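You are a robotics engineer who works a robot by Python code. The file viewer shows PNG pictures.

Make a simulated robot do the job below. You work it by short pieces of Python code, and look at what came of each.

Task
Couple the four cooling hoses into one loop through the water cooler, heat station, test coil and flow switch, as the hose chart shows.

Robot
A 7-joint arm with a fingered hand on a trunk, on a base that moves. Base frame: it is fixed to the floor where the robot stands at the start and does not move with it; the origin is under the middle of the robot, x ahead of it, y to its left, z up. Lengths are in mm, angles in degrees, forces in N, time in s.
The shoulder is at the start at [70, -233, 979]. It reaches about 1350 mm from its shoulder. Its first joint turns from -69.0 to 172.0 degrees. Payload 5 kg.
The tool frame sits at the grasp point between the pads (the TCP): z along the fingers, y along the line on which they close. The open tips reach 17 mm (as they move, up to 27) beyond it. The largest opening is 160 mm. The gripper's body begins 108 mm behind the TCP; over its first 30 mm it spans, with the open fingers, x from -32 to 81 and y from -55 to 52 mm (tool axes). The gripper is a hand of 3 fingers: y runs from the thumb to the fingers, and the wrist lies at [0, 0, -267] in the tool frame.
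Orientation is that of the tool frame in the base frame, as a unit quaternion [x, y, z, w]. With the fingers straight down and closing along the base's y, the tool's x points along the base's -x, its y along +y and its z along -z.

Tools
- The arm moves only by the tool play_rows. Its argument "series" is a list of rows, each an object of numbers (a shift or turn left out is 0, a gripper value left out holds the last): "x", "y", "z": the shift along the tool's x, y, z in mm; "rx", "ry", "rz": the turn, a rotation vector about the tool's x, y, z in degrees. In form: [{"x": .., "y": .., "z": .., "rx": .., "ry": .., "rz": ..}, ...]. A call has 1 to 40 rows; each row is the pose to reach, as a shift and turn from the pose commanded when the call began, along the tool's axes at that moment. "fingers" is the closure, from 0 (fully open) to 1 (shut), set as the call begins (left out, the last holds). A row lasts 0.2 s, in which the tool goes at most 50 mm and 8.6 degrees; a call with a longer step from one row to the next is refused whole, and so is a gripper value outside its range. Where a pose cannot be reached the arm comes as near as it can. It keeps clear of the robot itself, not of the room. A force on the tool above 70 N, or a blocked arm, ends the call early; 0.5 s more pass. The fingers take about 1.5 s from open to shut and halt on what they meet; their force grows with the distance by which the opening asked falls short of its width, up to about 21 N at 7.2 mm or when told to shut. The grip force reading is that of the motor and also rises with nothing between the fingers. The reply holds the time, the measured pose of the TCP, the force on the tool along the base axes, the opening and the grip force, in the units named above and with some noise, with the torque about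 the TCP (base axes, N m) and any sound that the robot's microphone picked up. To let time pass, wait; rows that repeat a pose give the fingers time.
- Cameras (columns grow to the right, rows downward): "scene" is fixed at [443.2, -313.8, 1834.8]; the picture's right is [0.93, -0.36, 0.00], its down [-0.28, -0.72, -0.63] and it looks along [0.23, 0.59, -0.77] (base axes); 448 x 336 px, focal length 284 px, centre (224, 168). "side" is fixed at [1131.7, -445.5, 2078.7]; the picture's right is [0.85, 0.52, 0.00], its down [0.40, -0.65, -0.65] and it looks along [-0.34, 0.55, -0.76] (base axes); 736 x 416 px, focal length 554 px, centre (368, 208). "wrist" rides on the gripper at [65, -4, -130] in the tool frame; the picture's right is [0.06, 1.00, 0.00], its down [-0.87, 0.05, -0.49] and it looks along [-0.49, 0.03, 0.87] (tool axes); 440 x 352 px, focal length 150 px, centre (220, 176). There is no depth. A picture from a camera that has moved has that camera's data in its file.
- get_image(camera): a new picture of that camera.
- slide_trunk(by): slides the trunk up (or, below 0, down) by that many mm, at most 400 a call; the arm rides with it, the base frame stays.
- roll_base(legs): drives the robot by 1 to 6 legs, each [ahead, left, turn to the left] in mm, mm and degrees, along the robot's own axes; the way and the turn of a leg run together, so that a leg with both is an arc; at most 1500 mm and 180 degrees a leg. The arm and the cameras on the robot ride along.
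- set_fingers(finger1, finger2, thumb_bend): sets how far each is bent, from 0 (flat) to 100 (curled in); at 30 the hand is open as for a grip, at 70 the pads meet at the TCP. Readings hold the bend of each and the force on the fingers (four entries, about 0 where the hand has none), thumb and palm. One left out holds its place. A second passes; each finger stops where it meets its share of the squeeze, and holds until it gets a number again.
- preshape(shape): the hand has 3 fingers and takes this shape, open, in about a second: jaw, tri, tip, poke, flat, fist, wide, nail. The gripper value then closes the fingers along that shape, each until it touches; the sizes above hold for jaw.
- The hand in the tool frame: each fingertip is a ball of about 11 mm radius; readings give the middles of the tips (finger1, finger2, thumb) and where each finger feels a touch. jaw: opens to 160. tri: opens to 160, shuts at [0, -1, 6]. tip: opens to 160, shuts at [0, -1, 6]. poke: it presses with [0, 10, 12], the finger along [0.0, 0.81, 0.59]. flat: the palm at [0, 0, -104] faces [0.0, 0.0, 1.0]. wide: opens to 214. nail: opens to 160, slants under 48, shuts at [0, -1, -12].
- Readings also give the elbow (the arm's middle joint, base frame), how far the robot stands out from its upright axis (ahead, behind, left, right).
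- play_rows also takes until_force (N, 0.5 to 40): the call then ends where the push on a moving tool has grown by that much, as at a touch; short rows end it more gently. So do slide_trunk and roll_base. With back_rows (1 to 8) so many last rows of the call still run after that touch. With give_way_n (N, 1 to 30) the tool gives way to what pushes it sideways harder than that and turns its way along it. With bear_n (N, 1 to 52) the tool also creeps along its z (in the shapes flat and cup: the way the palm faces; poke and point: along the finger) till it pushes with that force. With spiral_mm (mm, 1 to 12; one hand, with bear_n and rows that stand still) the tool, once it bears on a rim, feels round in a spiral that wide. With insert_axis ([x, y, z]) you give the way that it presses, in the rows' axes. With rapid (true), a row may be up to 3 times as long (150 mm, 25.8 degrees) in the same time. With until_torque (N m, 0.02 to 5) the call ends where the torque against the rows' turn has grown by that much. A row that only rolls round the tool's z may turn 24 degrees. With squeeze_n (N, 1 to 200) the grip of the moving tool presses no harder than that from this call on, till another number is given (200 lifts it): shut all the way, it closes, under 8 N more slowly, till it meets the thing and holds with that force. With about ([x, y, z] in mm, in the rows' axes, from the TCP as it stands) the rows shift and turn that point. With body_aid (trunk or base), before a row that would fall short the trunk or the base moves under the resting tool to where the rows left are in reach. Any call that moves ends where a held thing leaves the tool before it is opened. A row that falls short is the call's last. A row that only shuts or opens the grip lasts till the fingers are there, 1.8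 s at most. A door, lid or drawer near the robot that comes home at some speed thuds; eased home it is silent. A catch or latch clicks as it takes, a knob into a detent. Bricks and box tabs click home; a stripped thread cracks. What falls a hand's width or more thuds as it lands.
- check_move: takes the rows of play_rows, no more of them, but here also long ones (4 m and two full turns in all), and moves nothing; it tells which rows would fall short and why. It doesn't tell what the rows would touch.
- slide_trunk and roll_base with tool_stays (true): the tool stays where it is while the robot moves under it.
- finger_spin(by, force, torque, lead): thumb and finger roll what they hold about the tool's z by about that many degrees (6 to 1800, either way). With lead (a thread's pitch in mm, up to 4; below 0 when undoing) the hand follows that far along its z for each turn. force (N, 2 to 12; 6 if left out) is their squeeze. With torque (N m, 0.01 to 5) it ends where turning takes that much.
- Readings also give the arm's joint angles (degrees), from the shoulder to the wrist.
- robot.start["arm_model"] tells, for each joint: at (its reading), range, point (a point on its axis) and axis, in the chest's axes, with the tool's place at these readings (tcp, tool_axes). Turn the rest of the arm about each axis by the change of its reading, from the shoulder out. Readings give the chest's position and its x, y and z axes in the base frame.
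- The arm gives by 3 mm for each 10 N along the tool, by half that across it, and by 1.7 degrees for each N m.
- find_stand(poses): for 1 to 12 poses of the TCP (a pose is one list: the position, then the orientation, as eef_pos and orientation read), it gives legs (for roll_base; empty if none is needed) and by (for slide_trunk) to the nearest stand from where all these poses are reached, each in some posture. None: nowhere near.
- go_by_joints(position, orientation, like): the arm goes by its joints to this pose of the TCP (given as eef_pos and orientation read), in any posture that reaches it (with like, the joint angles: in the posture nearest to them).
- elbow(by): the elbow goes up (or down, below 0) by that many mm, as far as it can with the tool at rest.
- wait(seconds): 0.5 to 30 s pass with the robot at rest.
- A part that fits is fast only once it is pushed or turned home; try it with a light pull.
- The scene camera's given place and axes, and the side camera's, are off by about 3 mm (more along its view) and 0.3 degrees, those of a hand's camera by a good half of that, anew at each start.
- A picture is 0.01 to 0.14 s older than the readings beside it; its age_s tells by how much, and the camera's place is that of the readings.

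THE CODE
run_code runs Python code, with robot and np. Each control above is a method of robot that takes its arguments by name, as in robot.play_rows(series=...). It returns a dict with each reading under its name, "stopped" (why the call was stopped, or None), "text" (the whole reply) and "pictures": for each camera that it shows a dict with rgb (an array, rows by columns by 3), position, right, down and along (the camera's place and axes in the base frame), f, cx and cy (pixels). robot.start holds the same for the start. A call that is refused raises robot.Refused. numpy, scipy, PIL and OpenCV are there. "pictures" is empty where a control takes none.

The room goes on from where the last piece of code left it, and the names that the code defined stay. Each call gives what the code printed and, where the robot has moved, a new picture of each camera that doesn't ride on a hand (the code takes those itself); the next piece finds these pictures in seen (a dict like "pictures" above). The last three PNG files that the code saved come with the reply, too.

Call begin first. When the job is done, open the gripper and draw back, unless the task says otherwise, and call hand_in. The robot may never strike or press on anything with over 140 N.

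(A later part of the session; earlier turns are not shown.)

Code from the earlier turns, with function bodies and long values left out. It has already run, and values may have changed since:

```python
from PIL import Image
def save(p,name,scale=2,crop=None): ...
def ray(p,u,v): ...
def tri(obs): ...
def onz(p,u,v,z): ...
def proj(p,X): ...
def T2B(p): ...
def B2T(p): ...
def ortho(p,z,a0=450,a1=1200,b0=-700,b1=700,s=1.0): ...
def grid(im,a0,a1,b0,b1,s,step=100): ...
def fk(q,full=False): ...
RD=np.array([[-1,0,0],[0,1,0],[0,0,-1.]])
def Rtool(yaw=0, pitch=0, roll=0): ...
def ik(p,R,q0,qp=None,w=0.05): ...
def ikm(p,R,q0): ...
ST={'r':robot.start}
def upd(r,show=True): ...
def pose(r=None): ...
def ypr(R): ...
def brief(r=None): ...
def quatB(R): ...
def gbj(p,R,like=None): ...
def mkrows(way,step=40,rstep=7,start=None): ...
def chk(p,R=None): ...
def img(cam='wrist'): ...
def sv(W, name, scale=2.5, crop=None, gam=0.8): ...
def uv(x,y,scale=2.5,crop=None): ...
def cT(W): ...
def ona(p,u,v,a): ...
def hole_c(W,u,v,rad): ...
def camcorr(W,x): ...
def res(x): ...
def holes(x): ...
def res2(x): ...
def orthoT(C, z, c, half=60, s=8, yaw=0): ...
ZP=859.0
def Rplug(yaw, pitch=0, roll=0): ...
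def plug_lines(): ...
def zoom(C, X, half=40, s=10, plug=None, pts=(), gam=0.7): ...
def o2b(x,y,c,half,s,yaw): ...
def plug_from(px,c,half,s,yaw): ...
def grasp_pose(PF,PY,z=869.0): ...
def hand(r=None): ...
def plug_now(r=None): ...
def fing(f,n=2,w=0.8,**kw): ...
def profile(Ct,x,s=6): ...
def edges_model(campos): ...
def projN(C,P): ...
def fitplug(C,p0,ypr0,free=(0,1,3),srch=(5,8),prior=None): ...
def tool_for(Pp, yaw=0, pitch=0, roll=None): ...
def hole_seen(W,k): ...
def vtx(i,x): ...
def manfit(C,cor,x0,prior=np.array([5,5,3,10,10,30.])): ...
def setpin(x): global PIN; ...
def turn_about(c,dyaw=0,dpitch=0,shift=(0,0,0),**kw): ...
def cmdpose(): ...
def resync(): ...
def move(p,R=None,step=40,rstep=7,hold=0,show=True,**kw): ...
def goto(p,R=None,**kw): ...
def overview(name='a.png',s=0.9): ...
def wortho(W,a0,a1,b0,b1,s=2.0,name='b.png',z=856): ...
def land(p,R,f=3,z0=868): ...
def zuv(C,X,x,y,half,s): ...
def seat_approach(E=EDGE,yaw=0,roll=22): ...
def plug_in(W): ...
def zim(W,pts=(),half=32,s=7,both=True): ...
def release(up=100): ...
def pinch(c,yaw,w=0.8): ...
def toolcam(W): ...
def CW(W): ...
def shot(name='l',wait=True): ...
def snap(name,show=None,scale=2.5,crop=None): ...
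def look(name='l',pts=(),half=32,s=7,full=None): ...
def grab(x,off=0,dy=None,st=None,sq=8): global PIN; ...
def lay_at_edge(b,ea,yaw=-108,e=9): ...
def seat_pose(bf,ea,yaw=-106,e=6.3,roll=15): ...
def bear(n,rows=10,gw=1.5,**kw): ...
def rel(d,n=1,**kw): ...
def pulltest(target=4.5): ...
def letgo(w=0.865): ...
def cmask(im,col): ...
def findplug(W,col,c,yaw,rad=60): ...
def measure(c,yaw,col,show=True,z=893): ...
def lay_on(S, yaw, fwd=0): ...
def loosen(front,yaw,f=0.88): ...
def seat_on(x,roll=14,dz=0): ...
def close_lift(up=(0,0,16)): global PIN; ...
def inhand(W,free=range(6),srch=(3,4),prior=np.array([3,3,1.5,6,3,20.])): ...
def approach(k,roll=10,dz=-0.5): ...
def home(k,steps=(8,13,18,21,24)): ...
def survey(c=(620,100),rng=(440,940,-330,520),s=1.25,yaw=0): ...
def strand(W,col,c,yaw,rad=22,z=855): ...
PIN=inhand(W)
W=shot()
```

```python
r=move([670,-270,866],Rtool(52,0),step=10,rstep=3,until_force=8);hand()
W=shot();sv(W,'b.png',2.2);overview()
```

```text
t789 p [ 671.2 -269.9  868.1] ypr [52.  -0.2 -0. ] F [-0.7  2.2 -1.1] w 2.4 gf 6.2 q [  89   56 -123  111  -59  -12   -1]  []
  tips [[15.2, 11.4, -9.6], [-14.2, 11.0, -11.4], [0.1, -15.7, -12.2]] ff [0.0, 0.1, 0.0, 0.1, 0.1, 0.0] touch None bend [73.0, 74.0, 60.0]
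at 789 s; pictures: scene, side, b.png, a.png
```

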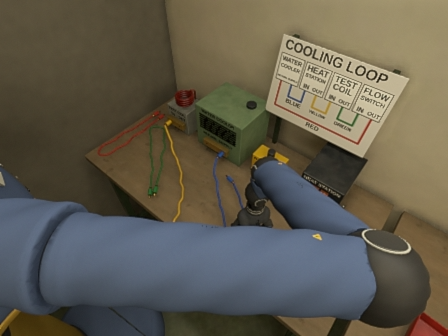

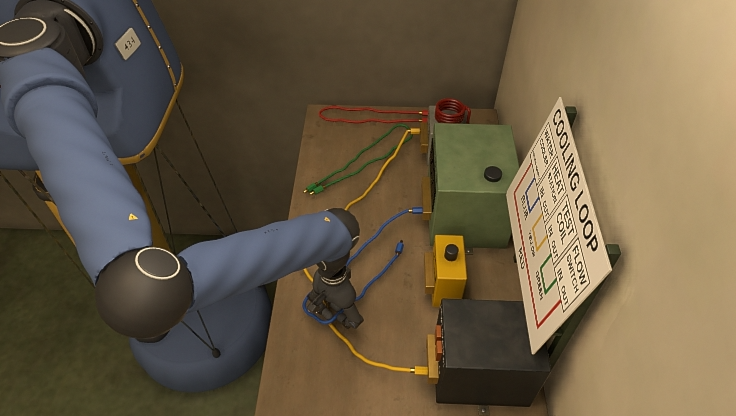

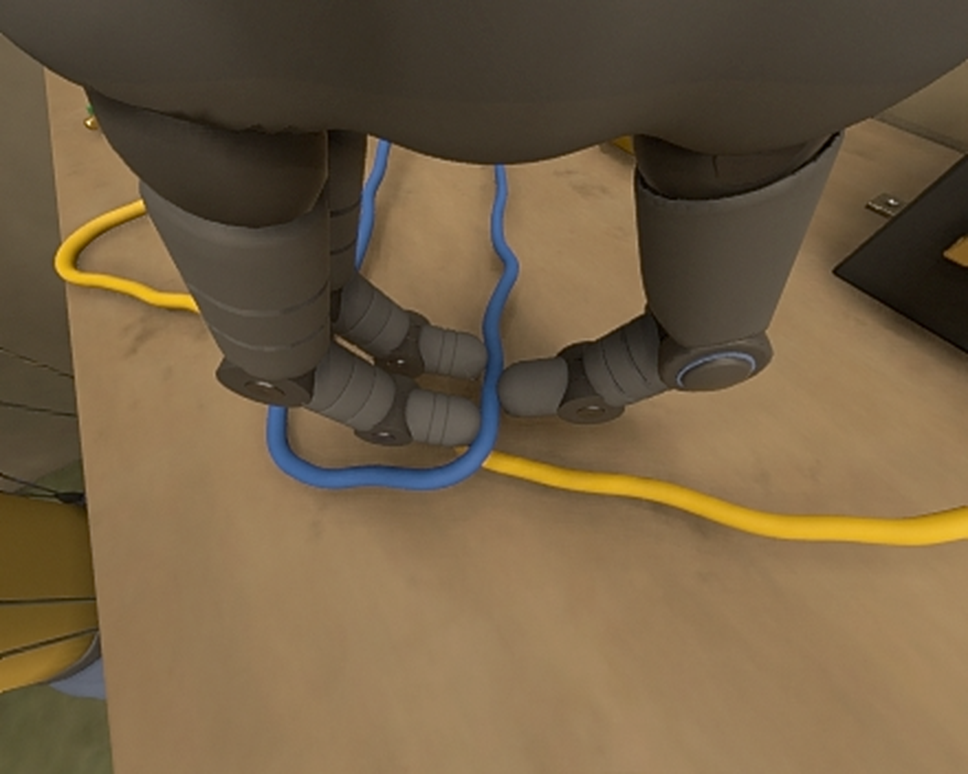

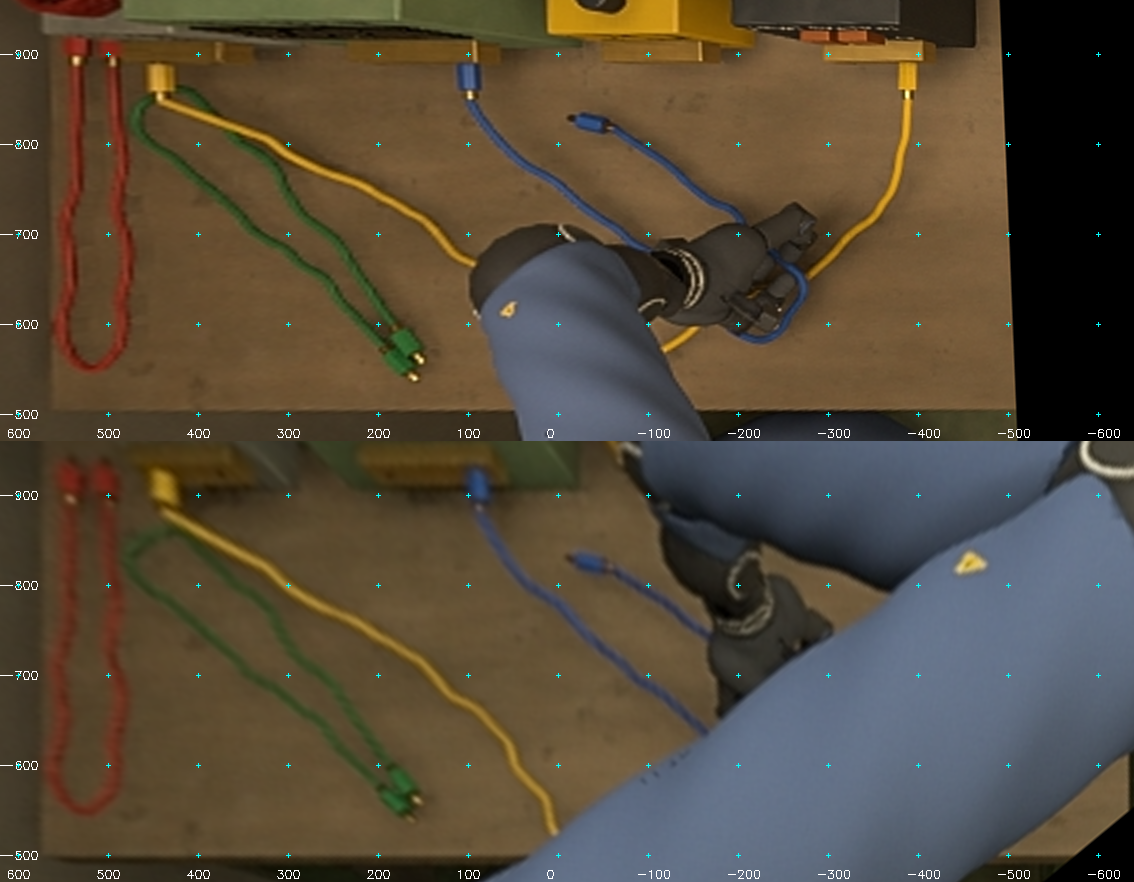

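```python
move([655,-250,862],Rtool(50,0),step=8,show=False)
move([655,-250,853],Rtool(50,0),step=3,until_force=2,show=False)
release(80)
goto([750,-140,935],Rtool(50,0),step=25)
W=shot();wortho(W,560,900,-340,80,2.2);overview()
```

```text
t796 p [ 652.1 -248.9  932. ] ypr [50.1  0.2 -0.1] F [ 0.7  0.3 -0.4] w 18.0 gf 0.7 q [  93   58 -120  118  -65  -12    6]  []
t798 p [ 749.5 -140.6  932.5] ypr [50.3  0.1  0.1] F [0.1 0.3 0.1] w 29.4 gf 0.0 q [  90   44 -115  108  -66   -7   11]  []
at 798 s; pictures: scene, side, b.png, a.png
```

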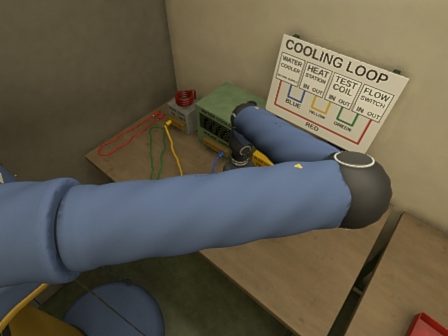

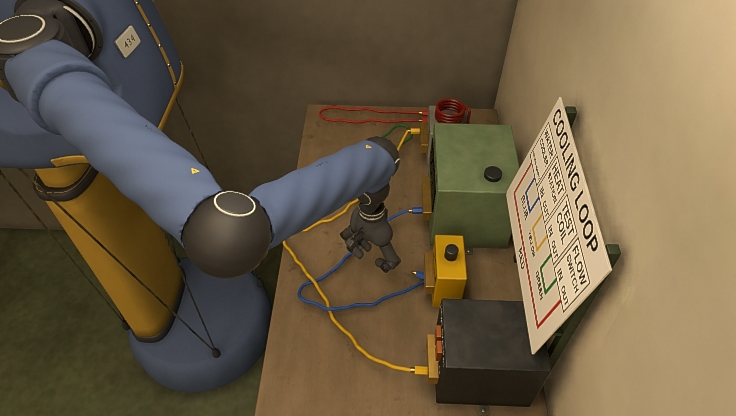

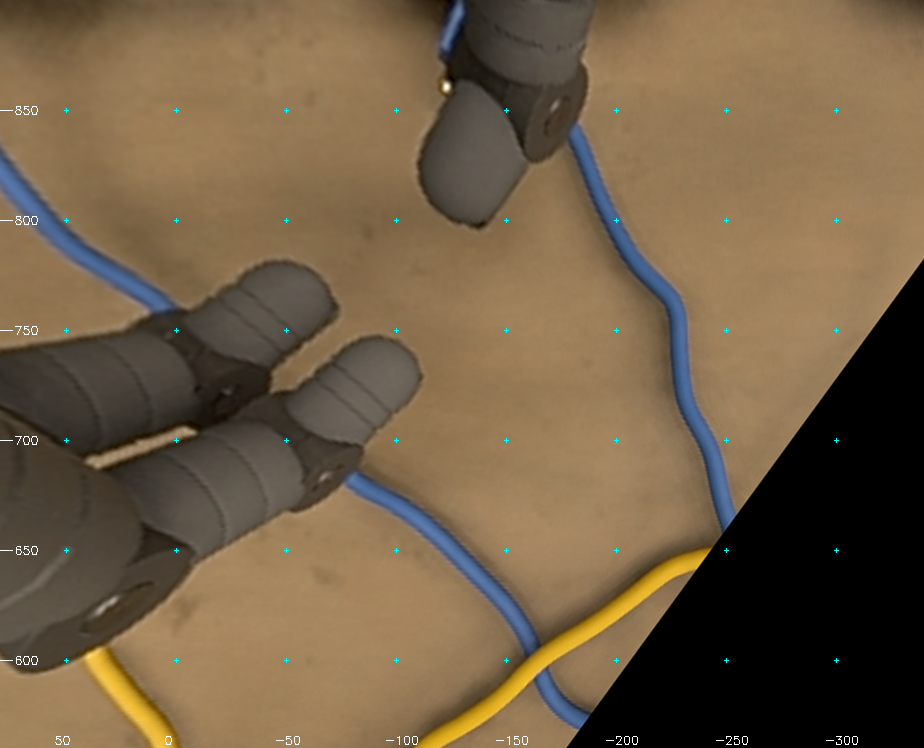

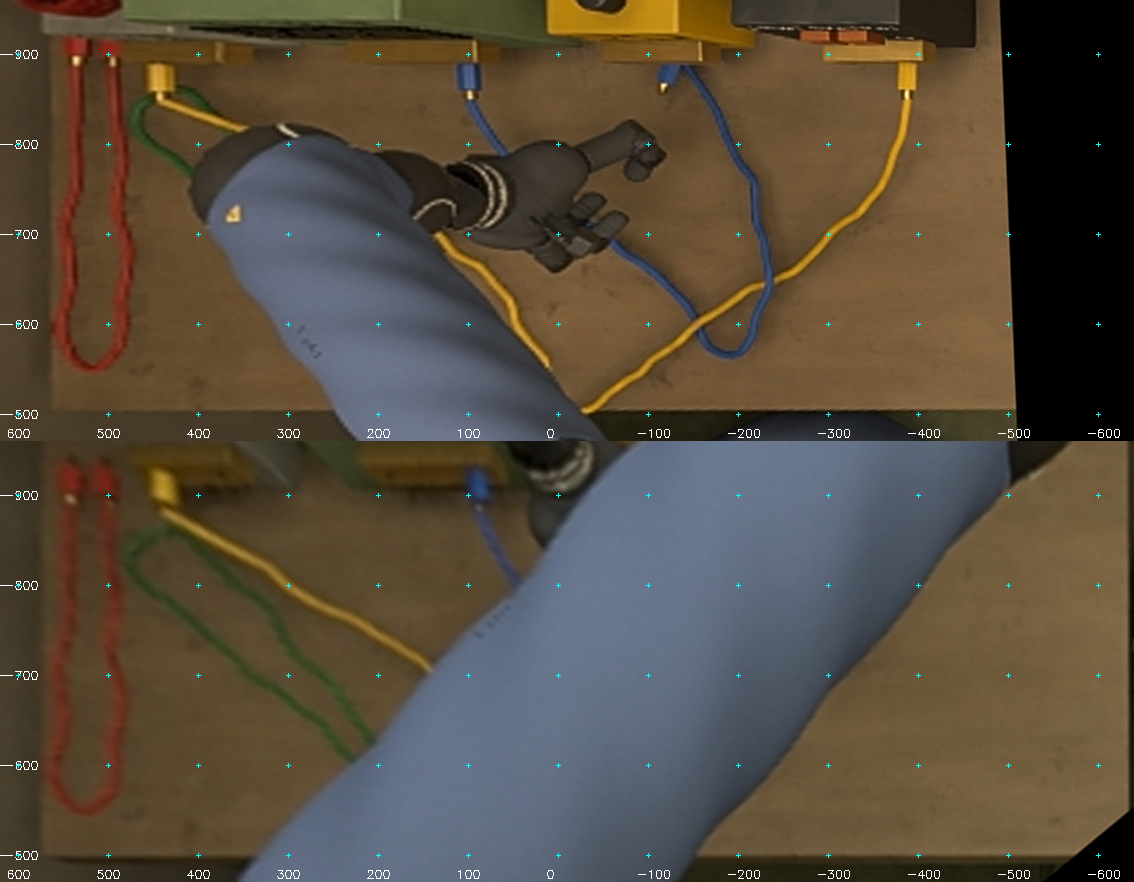

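```python
def opento(f,wmin):
    fing(f,w=0.5)
    for i in range(4):
        if ST['r']['gripper_width']>=wmin: break
        upd(robot.wait(seconds=0.5),False)
def release(up=100):
    upd(robot.play_rows(series=[{}]*2,fingers=0.8,squeeze_n=12),False);opento(0.8,28);p,R=cmdpose();move(p+[0,0,up],R,step=20)
goto([800,-198,925],Rtool(22,0),step=25)
W=shot();c,y=strand(W,'b',(795,-205),24,rad=18);wortho(W,660,940,-340,-40,3)
```

```text
t800 p [ 800.3 -198.5  925.6] ypr [21.7 -0.1  0.2] F [ 0.5 -0.8 -0.1] w 29.6 gf 0.0 q [  88   46 -111   99  -68   -5   30]  []
strand [ 792.71 -201.05] yaw 29.2 width 7.0 n 952
at 801 s; pictures: scene, side, b.png
```

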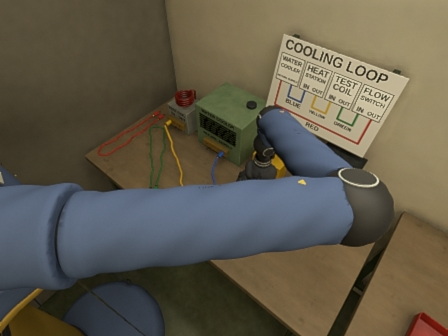

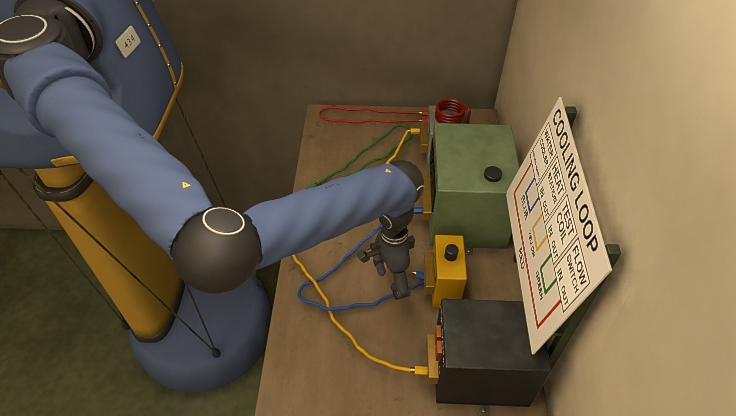

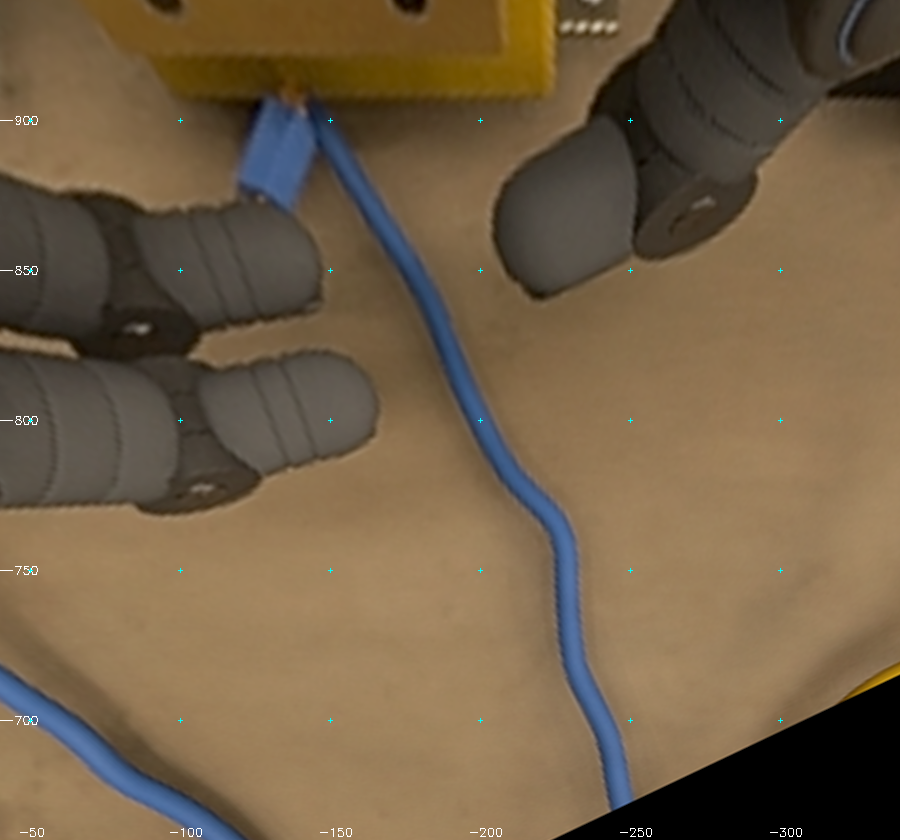

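```python
pinch((803,-196),23);hand()
move([800,-197,857],Rtool(23,0),step=4,show=False)
r=move([680,-245,857],Rtool(15,0),step=10,rstep=3,until_force=8);hand()
W=shot();sv(W,'b.png',2.2);overview()
```

```text
t804 p [ 803.1 -197.2  865.8] ypr [22.9 -0.3  0.7] F [0.  0.1 0.2] w 29.6 gf 0.0 q [  86   44 -116   95  -61   -5   27]  []
t807 p [ 802.4 -197.2  849.2] ypr [23.   0.2  0.7] F [-0.2 -0.1  1.2] w 32.2 gf 0.1 q [  84   43 -116   94  -60   -6   26] STOP:stopped in row 14: the force on the tool changed by as much as was asked; the commanded pose now lies on the row's line, as far along as the tool got []
  tips [[15.1, 25.9, -12.0], [-15.5, 27.2, -11.9], [0.3, -28.6, -13.4]] ff [0.0, 0.0, 0.1, 0.1, 1.2, 0.0] touch [None, None, [0.7, -28.2, -0.5]] bend [67.0, 67.0, 52.0]
t810 p [ 803.1 -196.7  850.5] ypr [23.   0.2  0.7] F [ 0.2 -1.3  2.9] w 0.0 gf 6.0 q [  84   43 -116   94  -60   -6   26]  []
  tips [[15.5, 8.8, -10.8], [-15.1, 7.7, -11.7], [-0.1, -14.6, -12.6]] ff [0.0, 0.0, 0.0, 0.1, 0.0, 0.1] touch None bend [75.0, 75.0, 60.0]
t818 p [ 681.  -244.6  857.9] ypr [15.3 -0.1  0. ] F [ 0.   1.7 -0.6] w 0.0 gf 6.0 q [  84   55 -116  110  -61  -14   36]  []
  tips [[15.5, 8.8, -10.8], [-15.1, 7.7, -11.7], [-0.1, -14.6, -12.6]] ff [0.0, 0.0, 0.1, 0.0, 0.0, 0.0] touch None bend [75.0, 75.0, 60.0]
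at 818 s; pictures: scene, side, b.png, a.png
```

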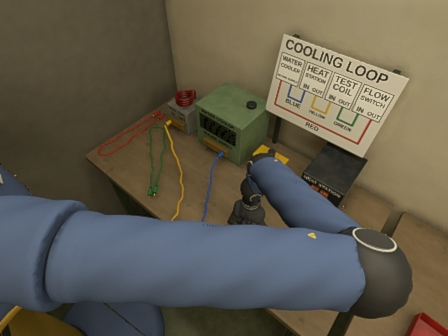

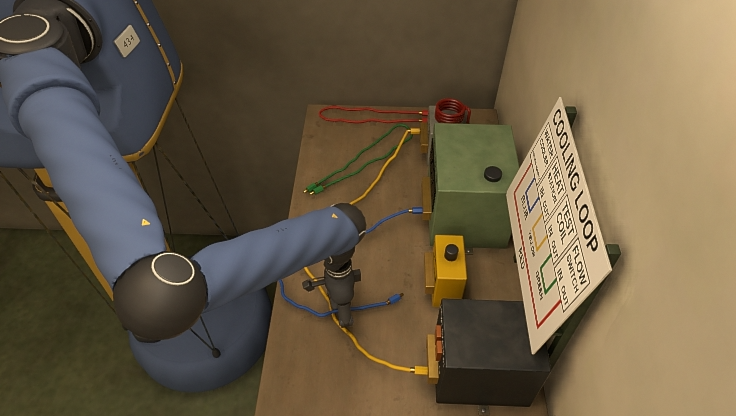

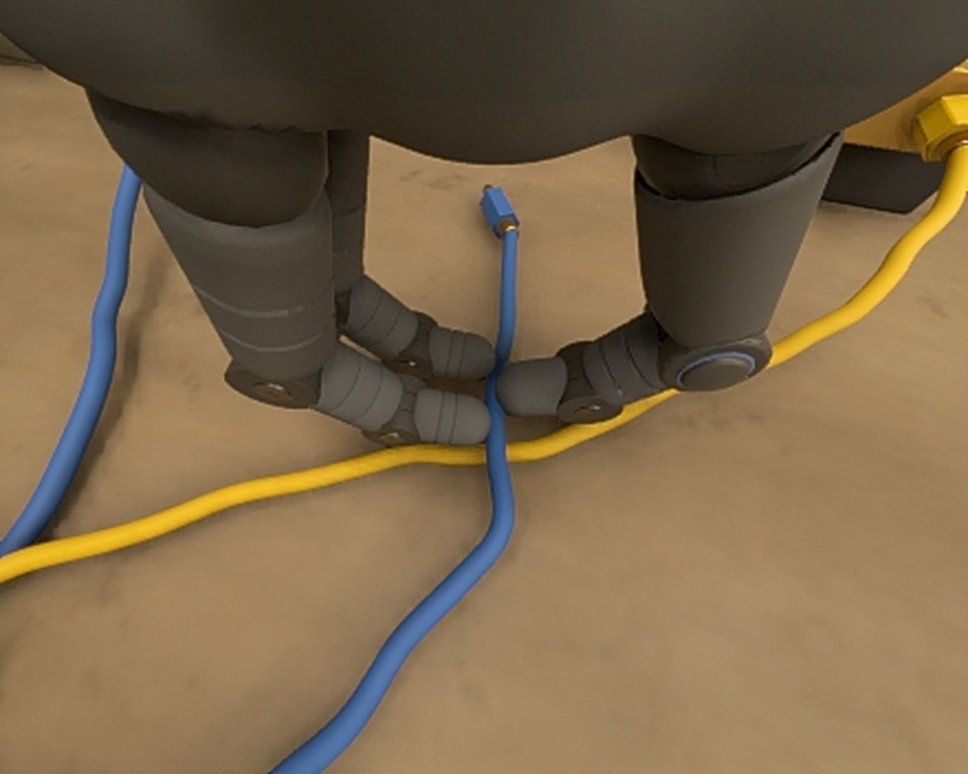

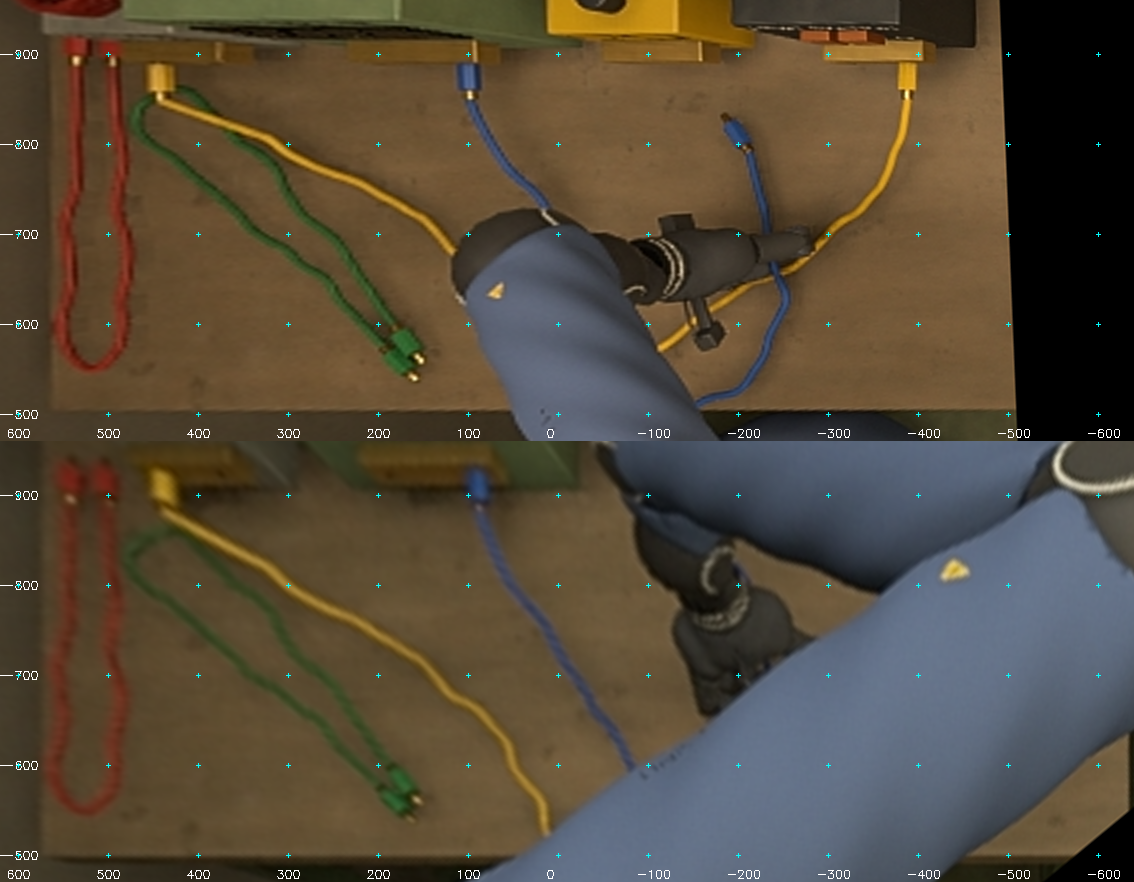

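```python
r=move([678,-222,856],Rtool(10,0),step=6,rstep=3,until_force=5);r=upd(robot.wait(seconds=0.5));print(B2T(r['mean force']))
release(60)
W=shot();wortho(W,560,920,-400,0,2.2);overview()
```

```text
t820 p [ 680.  -222.9  856.1] ypr [ 9.9 -0.  -0.1] F [ 0.  -0.9  0. ] w 0.0 gf 6.3 q [  83   53 -116  110  -61  -15   44]  []
t820 p [ 679.8 -222.8  855.9] ypr [ 9.9 -0.  -0.1] F [ 0.9 -0.4 -0.2] w 0.0 gf 6.3 q [  83   53 -116  110  -61  -15   44]  []
[ 0.72  0.09 -0.34]
t823 p [ 678.1 -221.1  915.4] ypr [10.2 -0.   0. ] F [ 0.8  0.9 -0.8] w 30.3 gf 0.1 q [  88   55 -115  114  -66  -12   46]  []
at 824 s; pictures: scene, side, b.png, a.png
```

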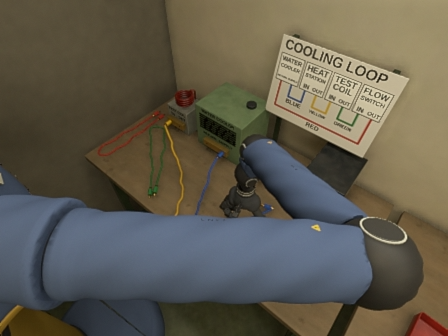

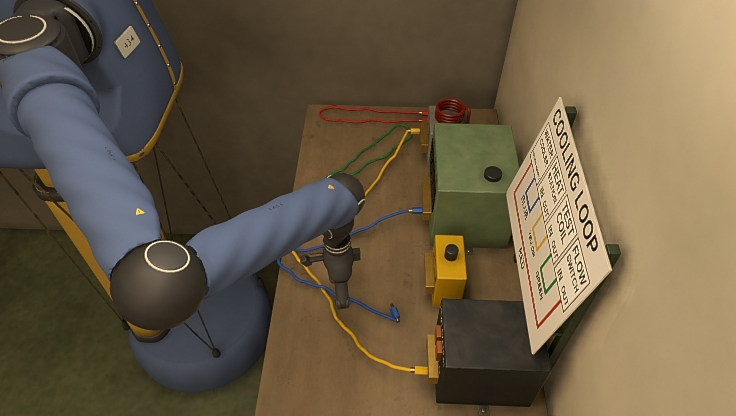

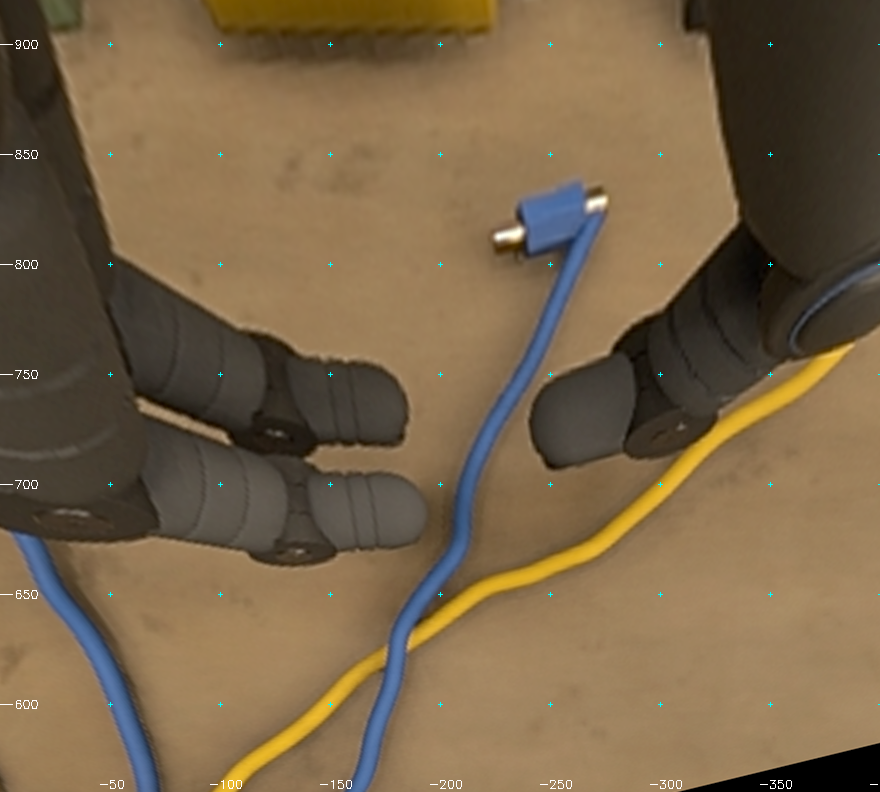

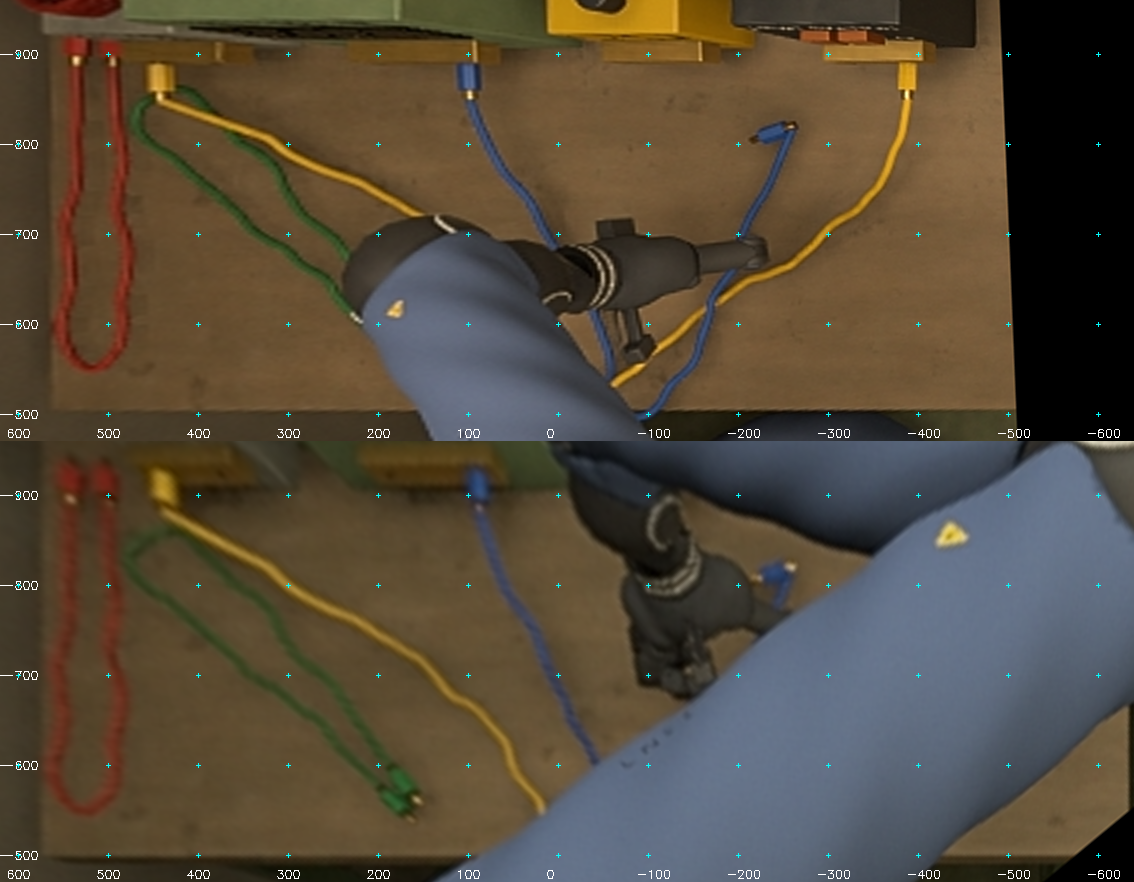

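```python
fing(0.72,w=0.5);hand()
goto([785,-258,900],Rtool(0,0),step=25)
W=shot();o=findplug(W,'b',(822,-250),110);print(o)
x,sc=fitplug(CW(W),np.array([*o[0],ZP])+13*Rplug(o[1])[:,0],[o[1],0,0],srch=(4,12));print(x,sc)
wortho(W,720,920,-380,-140,4)
```

```text
tips [[14.7, 32.8, -9.8], [-15.1, 32.3, -10.2], [0.4, -33.1, -13.3]] ff [0.0, 0.0, 0.0, 0.1, 0.0, 0.1] touch None bend [63.0, 63.0, 50.0]
t827 p [ 784.4 -257.   898. ] ypr [ 0.2 -0.   0. ] F [-0.3  0.1  0.8] w 46.7 gf 0.1 q [  87   50 -114   98  -64   -6   46]  []
(array([ 814.02, -251.13]), np.float64(87.85927919612197))
[ 811.13 -234.91  859.    109.48    0.      0.  ] 7.530024125381948
at 828 s; pictures: scene, side, b.png
```

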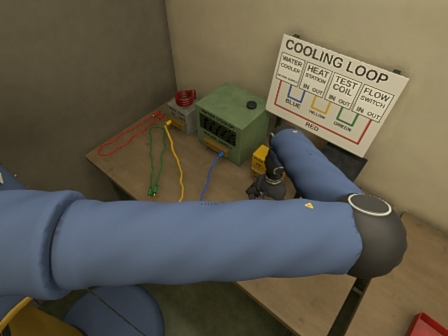

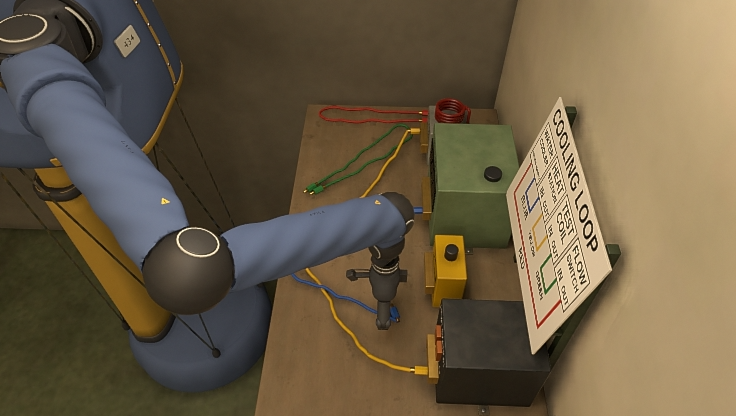

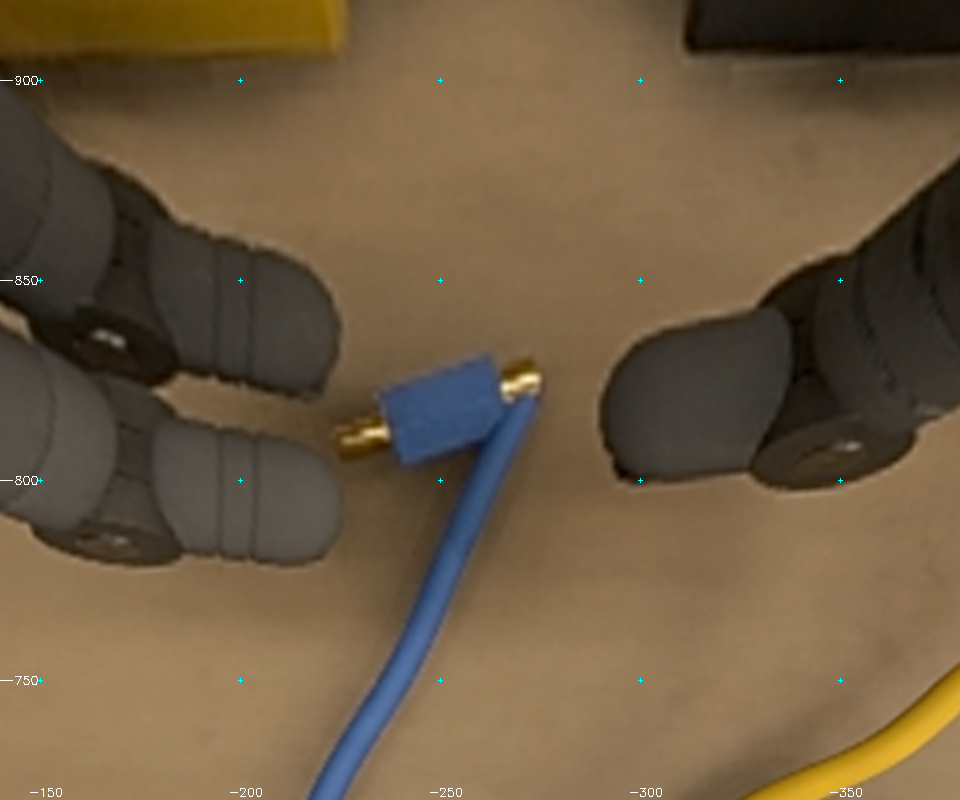

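```python
def ffpose(q,yaw,z):
    R=Rtool(yaw,0,0.5);return np.array([q[0],q[1],z])-(R@np.array([-15,32.5,0]))*[1,1,0],R
p,R=ffpose((786,-230),-15,868);r=land(p,R,f=2);z0=pose()[0][2];print(z0)
zz=min(z0,850)+2
for q,yw in (((786,-230),-15),((798,-232),-13),((818.5,-228),-10),((832,-229),-8),((841,-232),-6)):
    p,R=ffpose(q,yw,zz);r=move(p,R,step=3,show=False,until_force=5)
    if r['stopped']: break
brief();hand();W=shot();wortho(W,720,920,-380,-140,4)
```

```text
t829 p [ 762.  -259.4  869.6] ypr [-15.3  -0.3   0.3] F [-0.2 -0.1 -0.6] w 46.7 gf 0.0 q [  83   52 -112   99  -63   -8   61]  []
t833 p [ 762.6 -258.   848.8] ypr [-15.2  -0.2   0.4] F [-0.2  0.2 -0.3] w 46.6 gf 0.0 q [  82   51 -113   98  -62   -9   60] STOP:stopped in row 15: the force on the tool changed by as much as was asked; the commanded pose now lies on the row's line, as far along as the tool got []
  tips [[15.0, 33.0, -11.7], [-15.3, 33.0, -12.2], [-0.1, -34.8, -12.8]] ff [0.0, 0.0, 0.0, 0.1, 0.1, 0.0] touch None bend [63.0, 63.0, 50.0]
848.8
t840 p [ 822.6 -264.3  849.9] ypr [-6.  -0.2  0.4] F [ 0.2 -0.6 -0.9] w 46.6 gf 0.0 q [  83   47 -114   90  -61   -4   48]  []
  tips [[15.0, 33.0, -11.7], [-15.3, 33.0, -12.2], [-0.1, -34.8, -12.8]] ff [0.0, 0.1, 0.0, 0.0, 0.1, 0.1] touch None bend [63.0, 63.0, 50.0]
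at 841 s; pictures: scene, side, b.png
```

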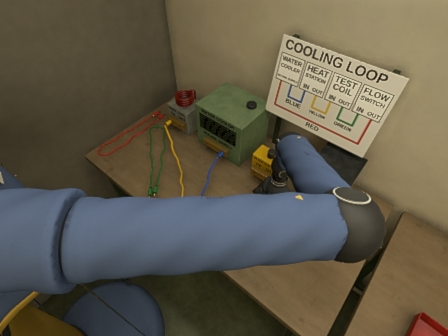

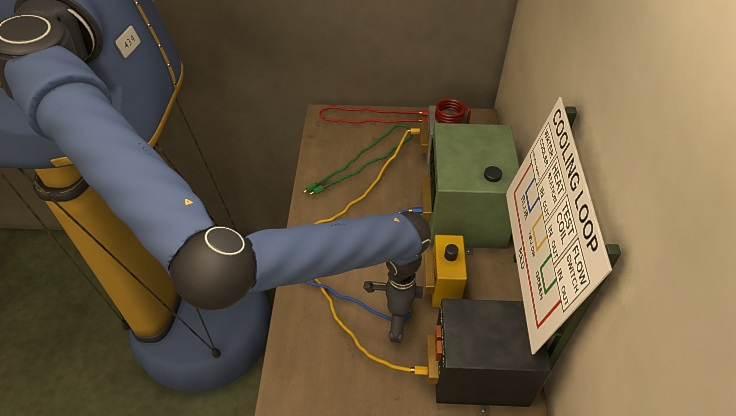

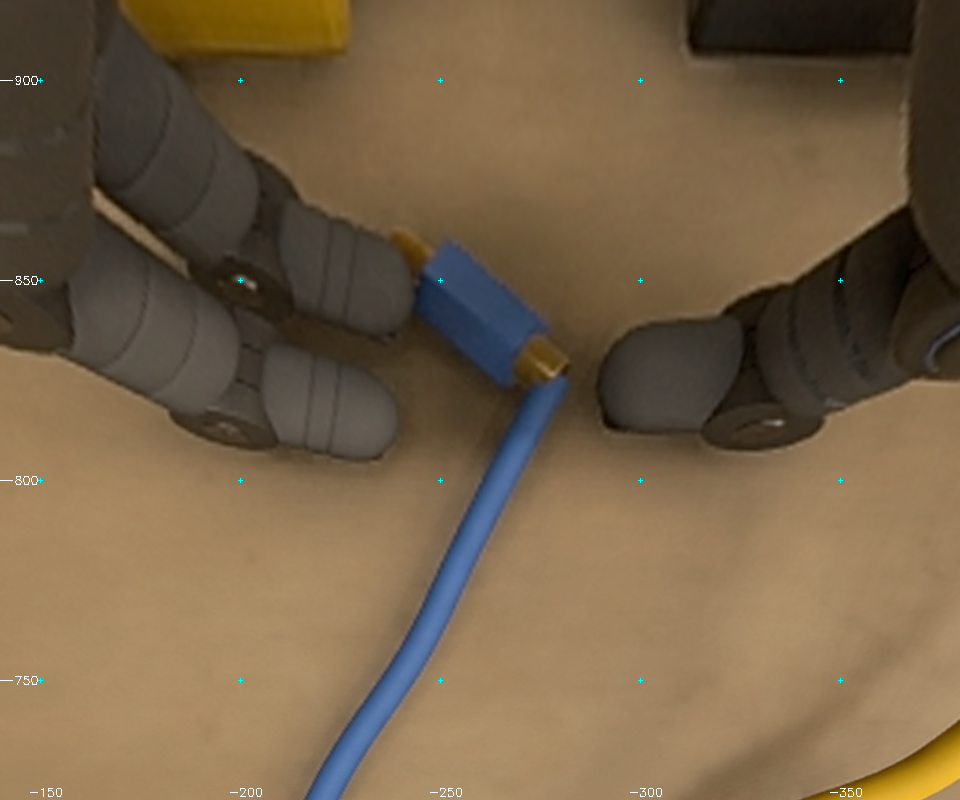

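```python
for q,yw in (((847,-238),-4),((852,-246),-2),((856,-252),0)):
    p,R=ffpose(q,yw,zz);r=move(p,R,step=3,show=False,until_force=4)
    if r['stopped']: break
fing(0.81,w=0.5)
brief();hand();W=shot();wortho(W,740,920,-400,-160,4)
```

```text
t846 p [ 841.  -283.8  850.3] ypr [-0.3 -0.1  0.3] F [ 0.  -0.8  0.4] w 30.1 gf 0.0 q [  84   47 -114   86  -61   -2   39]  []
  tips [[15.2, 25.6, -11.5], [-15.3, 25.5, -12.5], [-0.3, -26.3, -12.7]] ff [0.0, 0.0, 0.1, 0.0, 0.0, 0.1] touch None bend [67.0, 67.0, 53.0]
at 847 s; pictures: scene, side, b.png
```

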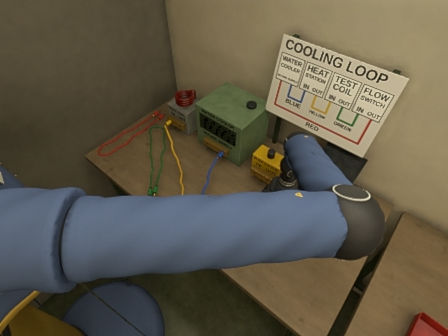

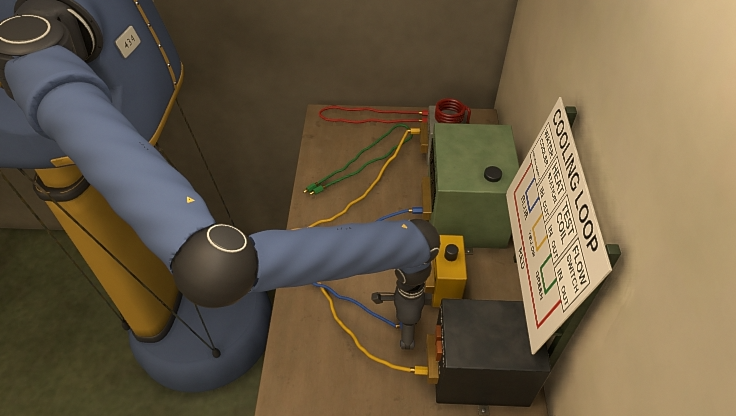

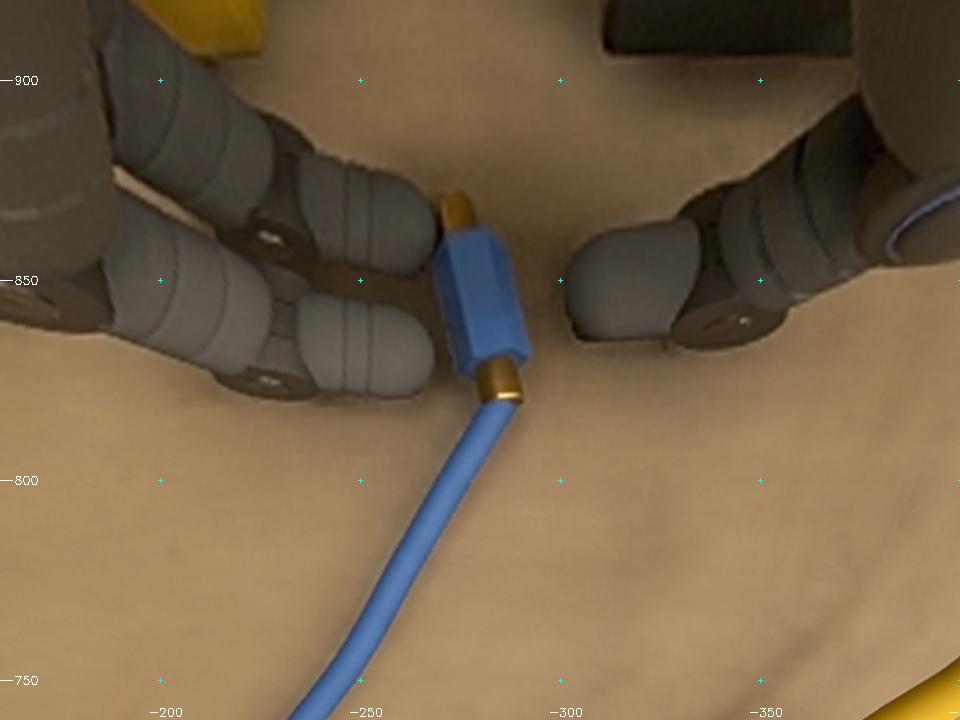

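```python
x,sc=fitplug(CW(W),np.array([857,-277.5,ZP]),[12,0,0],srch=(4,8));print(x,sc)
def grab_low(x,dy=0,st=24.4,sq=8):
    global PIN
    f=Rplug(x[3])[:,0];R=Rtool(x[3]+dy,0,0.5);p=x[:3]-f*st+R[:,1]*1.5
    move([p[0],p[1],851],R,step=2,rstep=2,show=False,until_force=4)
    r=move([p[0],p[1],843],R,step=1.5,until_force=3);hand()
    if pose()[0][2]>852.5: print('landed high');return False
    r=upd(robot.play_rows(series=[{}]*6,fingers=1.0,squeeze_n=5,bear_n=3));resync()
    p,R=pose();r=move(p+[0,0,16],R,step=4,squeeze_n=sq)
    if r['stopped']: return False
    PIN=(RD@np.array([st,-1.5,9.]),RD@Rplug(-2,-1,0))
    W=shot();hand();PIN=inhand(W,srch=(4,8));Image.fromarray(zim(W,half=30,s=6)).save('a.png');return True
ok=grab_low(x,dy=-5);print(ok)
```

```text
[ 854.12 -275.07  859.     13.41    0.      0.  ] 6.278603137918794
t849 p [ 829.2 -280.8  849.4] ypr [8.3 0.  0.4] F [-0.5  1.4  0.9] w 30.1 gf 0.0 q [  84   47 -115   88  -60   -3   32] STOP:stopped in row 4: the force on the tool changed by as much as was asked; the commanded pose now lies on the row's line, as far along as the tool got []
  tips [[15.2, 25.6, -11.5], [-15.3, 25.5, -12.5], [-0.3, -26.3, -12.7]] ff [0.0, 0.1, 0.0, 0.1, 0.0, 0.0] touch None bend [67.0, 67.0, 53.0]
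t852 p [ 829.4 -280.7  849.7] ypr [8.3 0.  0.4] F [ 0.5 -0.4  1.8] w 10.5 gf 5.1 q [  84   47 -115   88  -60   -3   32]  []
t853 p [ 831.8 -279.1  863.2] ypr [8.3 0.  0.4] F [-0.2  0.3 -1.6] w 9.6 gf 8.0 q [  85   48 -115   89  -61   -3   32]  []
  tips [[14.9, 8.7, -11.2], [-15.1, 16.7, -11.8], [-0.6, -21.3, -13.3]] ff [1.9, 3.7, 0.0, 0.0, 8.2, 0.0] touch [[12.0, 1.1, -11.5], [-17.0, 8.5, -11.2], [1.2, -13.0, -10.3]] bend [75.0, 72.0, 56.0]
  in hand (fwd,left,up,yaw,pitch,roll) [24.87  1.08  9.71  7.76 -0.28 14.19] score 6.1
True
at 853 s; pictures: scene, side, a.png
```

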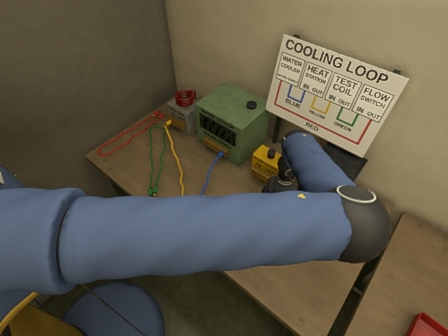

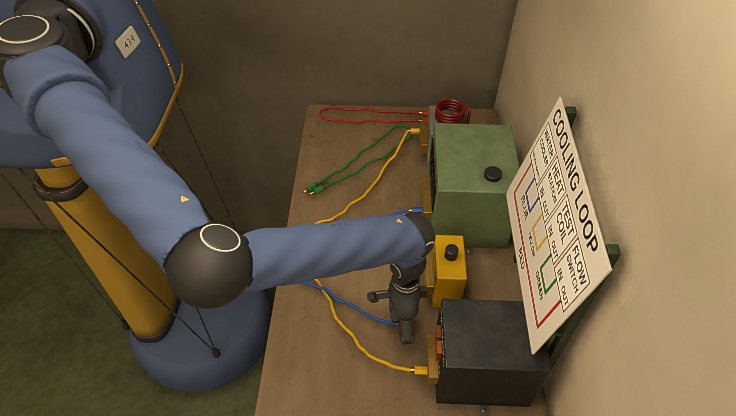

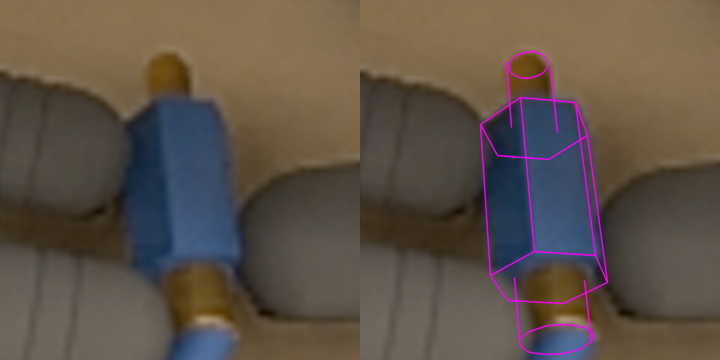

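```python
move([800,-275,890],Rtool(0,0),step=10,rstep=4,show=False)
move([720,-265,895],Rtool(-40,0),step=10,rstep=4,show=False)
r=move([655,-255,895],Rtool(-50,0),step=10,rstep=4);hand()
W=shot();PIN=inhand(W);wortho(W,560,840,-440,-160,3);overview()
```

```text
t859 p [ 654.9 -256.7  895.2] ypr [-49.7  -0.1   0.5] F [-0.9 -0.   0.2] w 9.4 gf 8.0 q [  83   60 -110  115  -67  -14  102]  []
  tips [[15.1, 8.6, -12.6], [-15.1, 16.7, -11.8], [-0.6, -21.3, -13.3]] ff [4.0, 3.6, 0.0, 0.0, 7.7, 0.0] touch [[11.7, -0.1, -11.3], [-16.0, 7.1, -10.4], [1.6, -13.0, -10.6]] bend [75.0, 72.0, 56.0]
  in hand (fwd,left,up,yaw,pitch,roll) [26.49  1.06  8.03  7.72  1.56 15.05] score 7.8
at 860 s; pictures: scene, side, b.png, a.png
```

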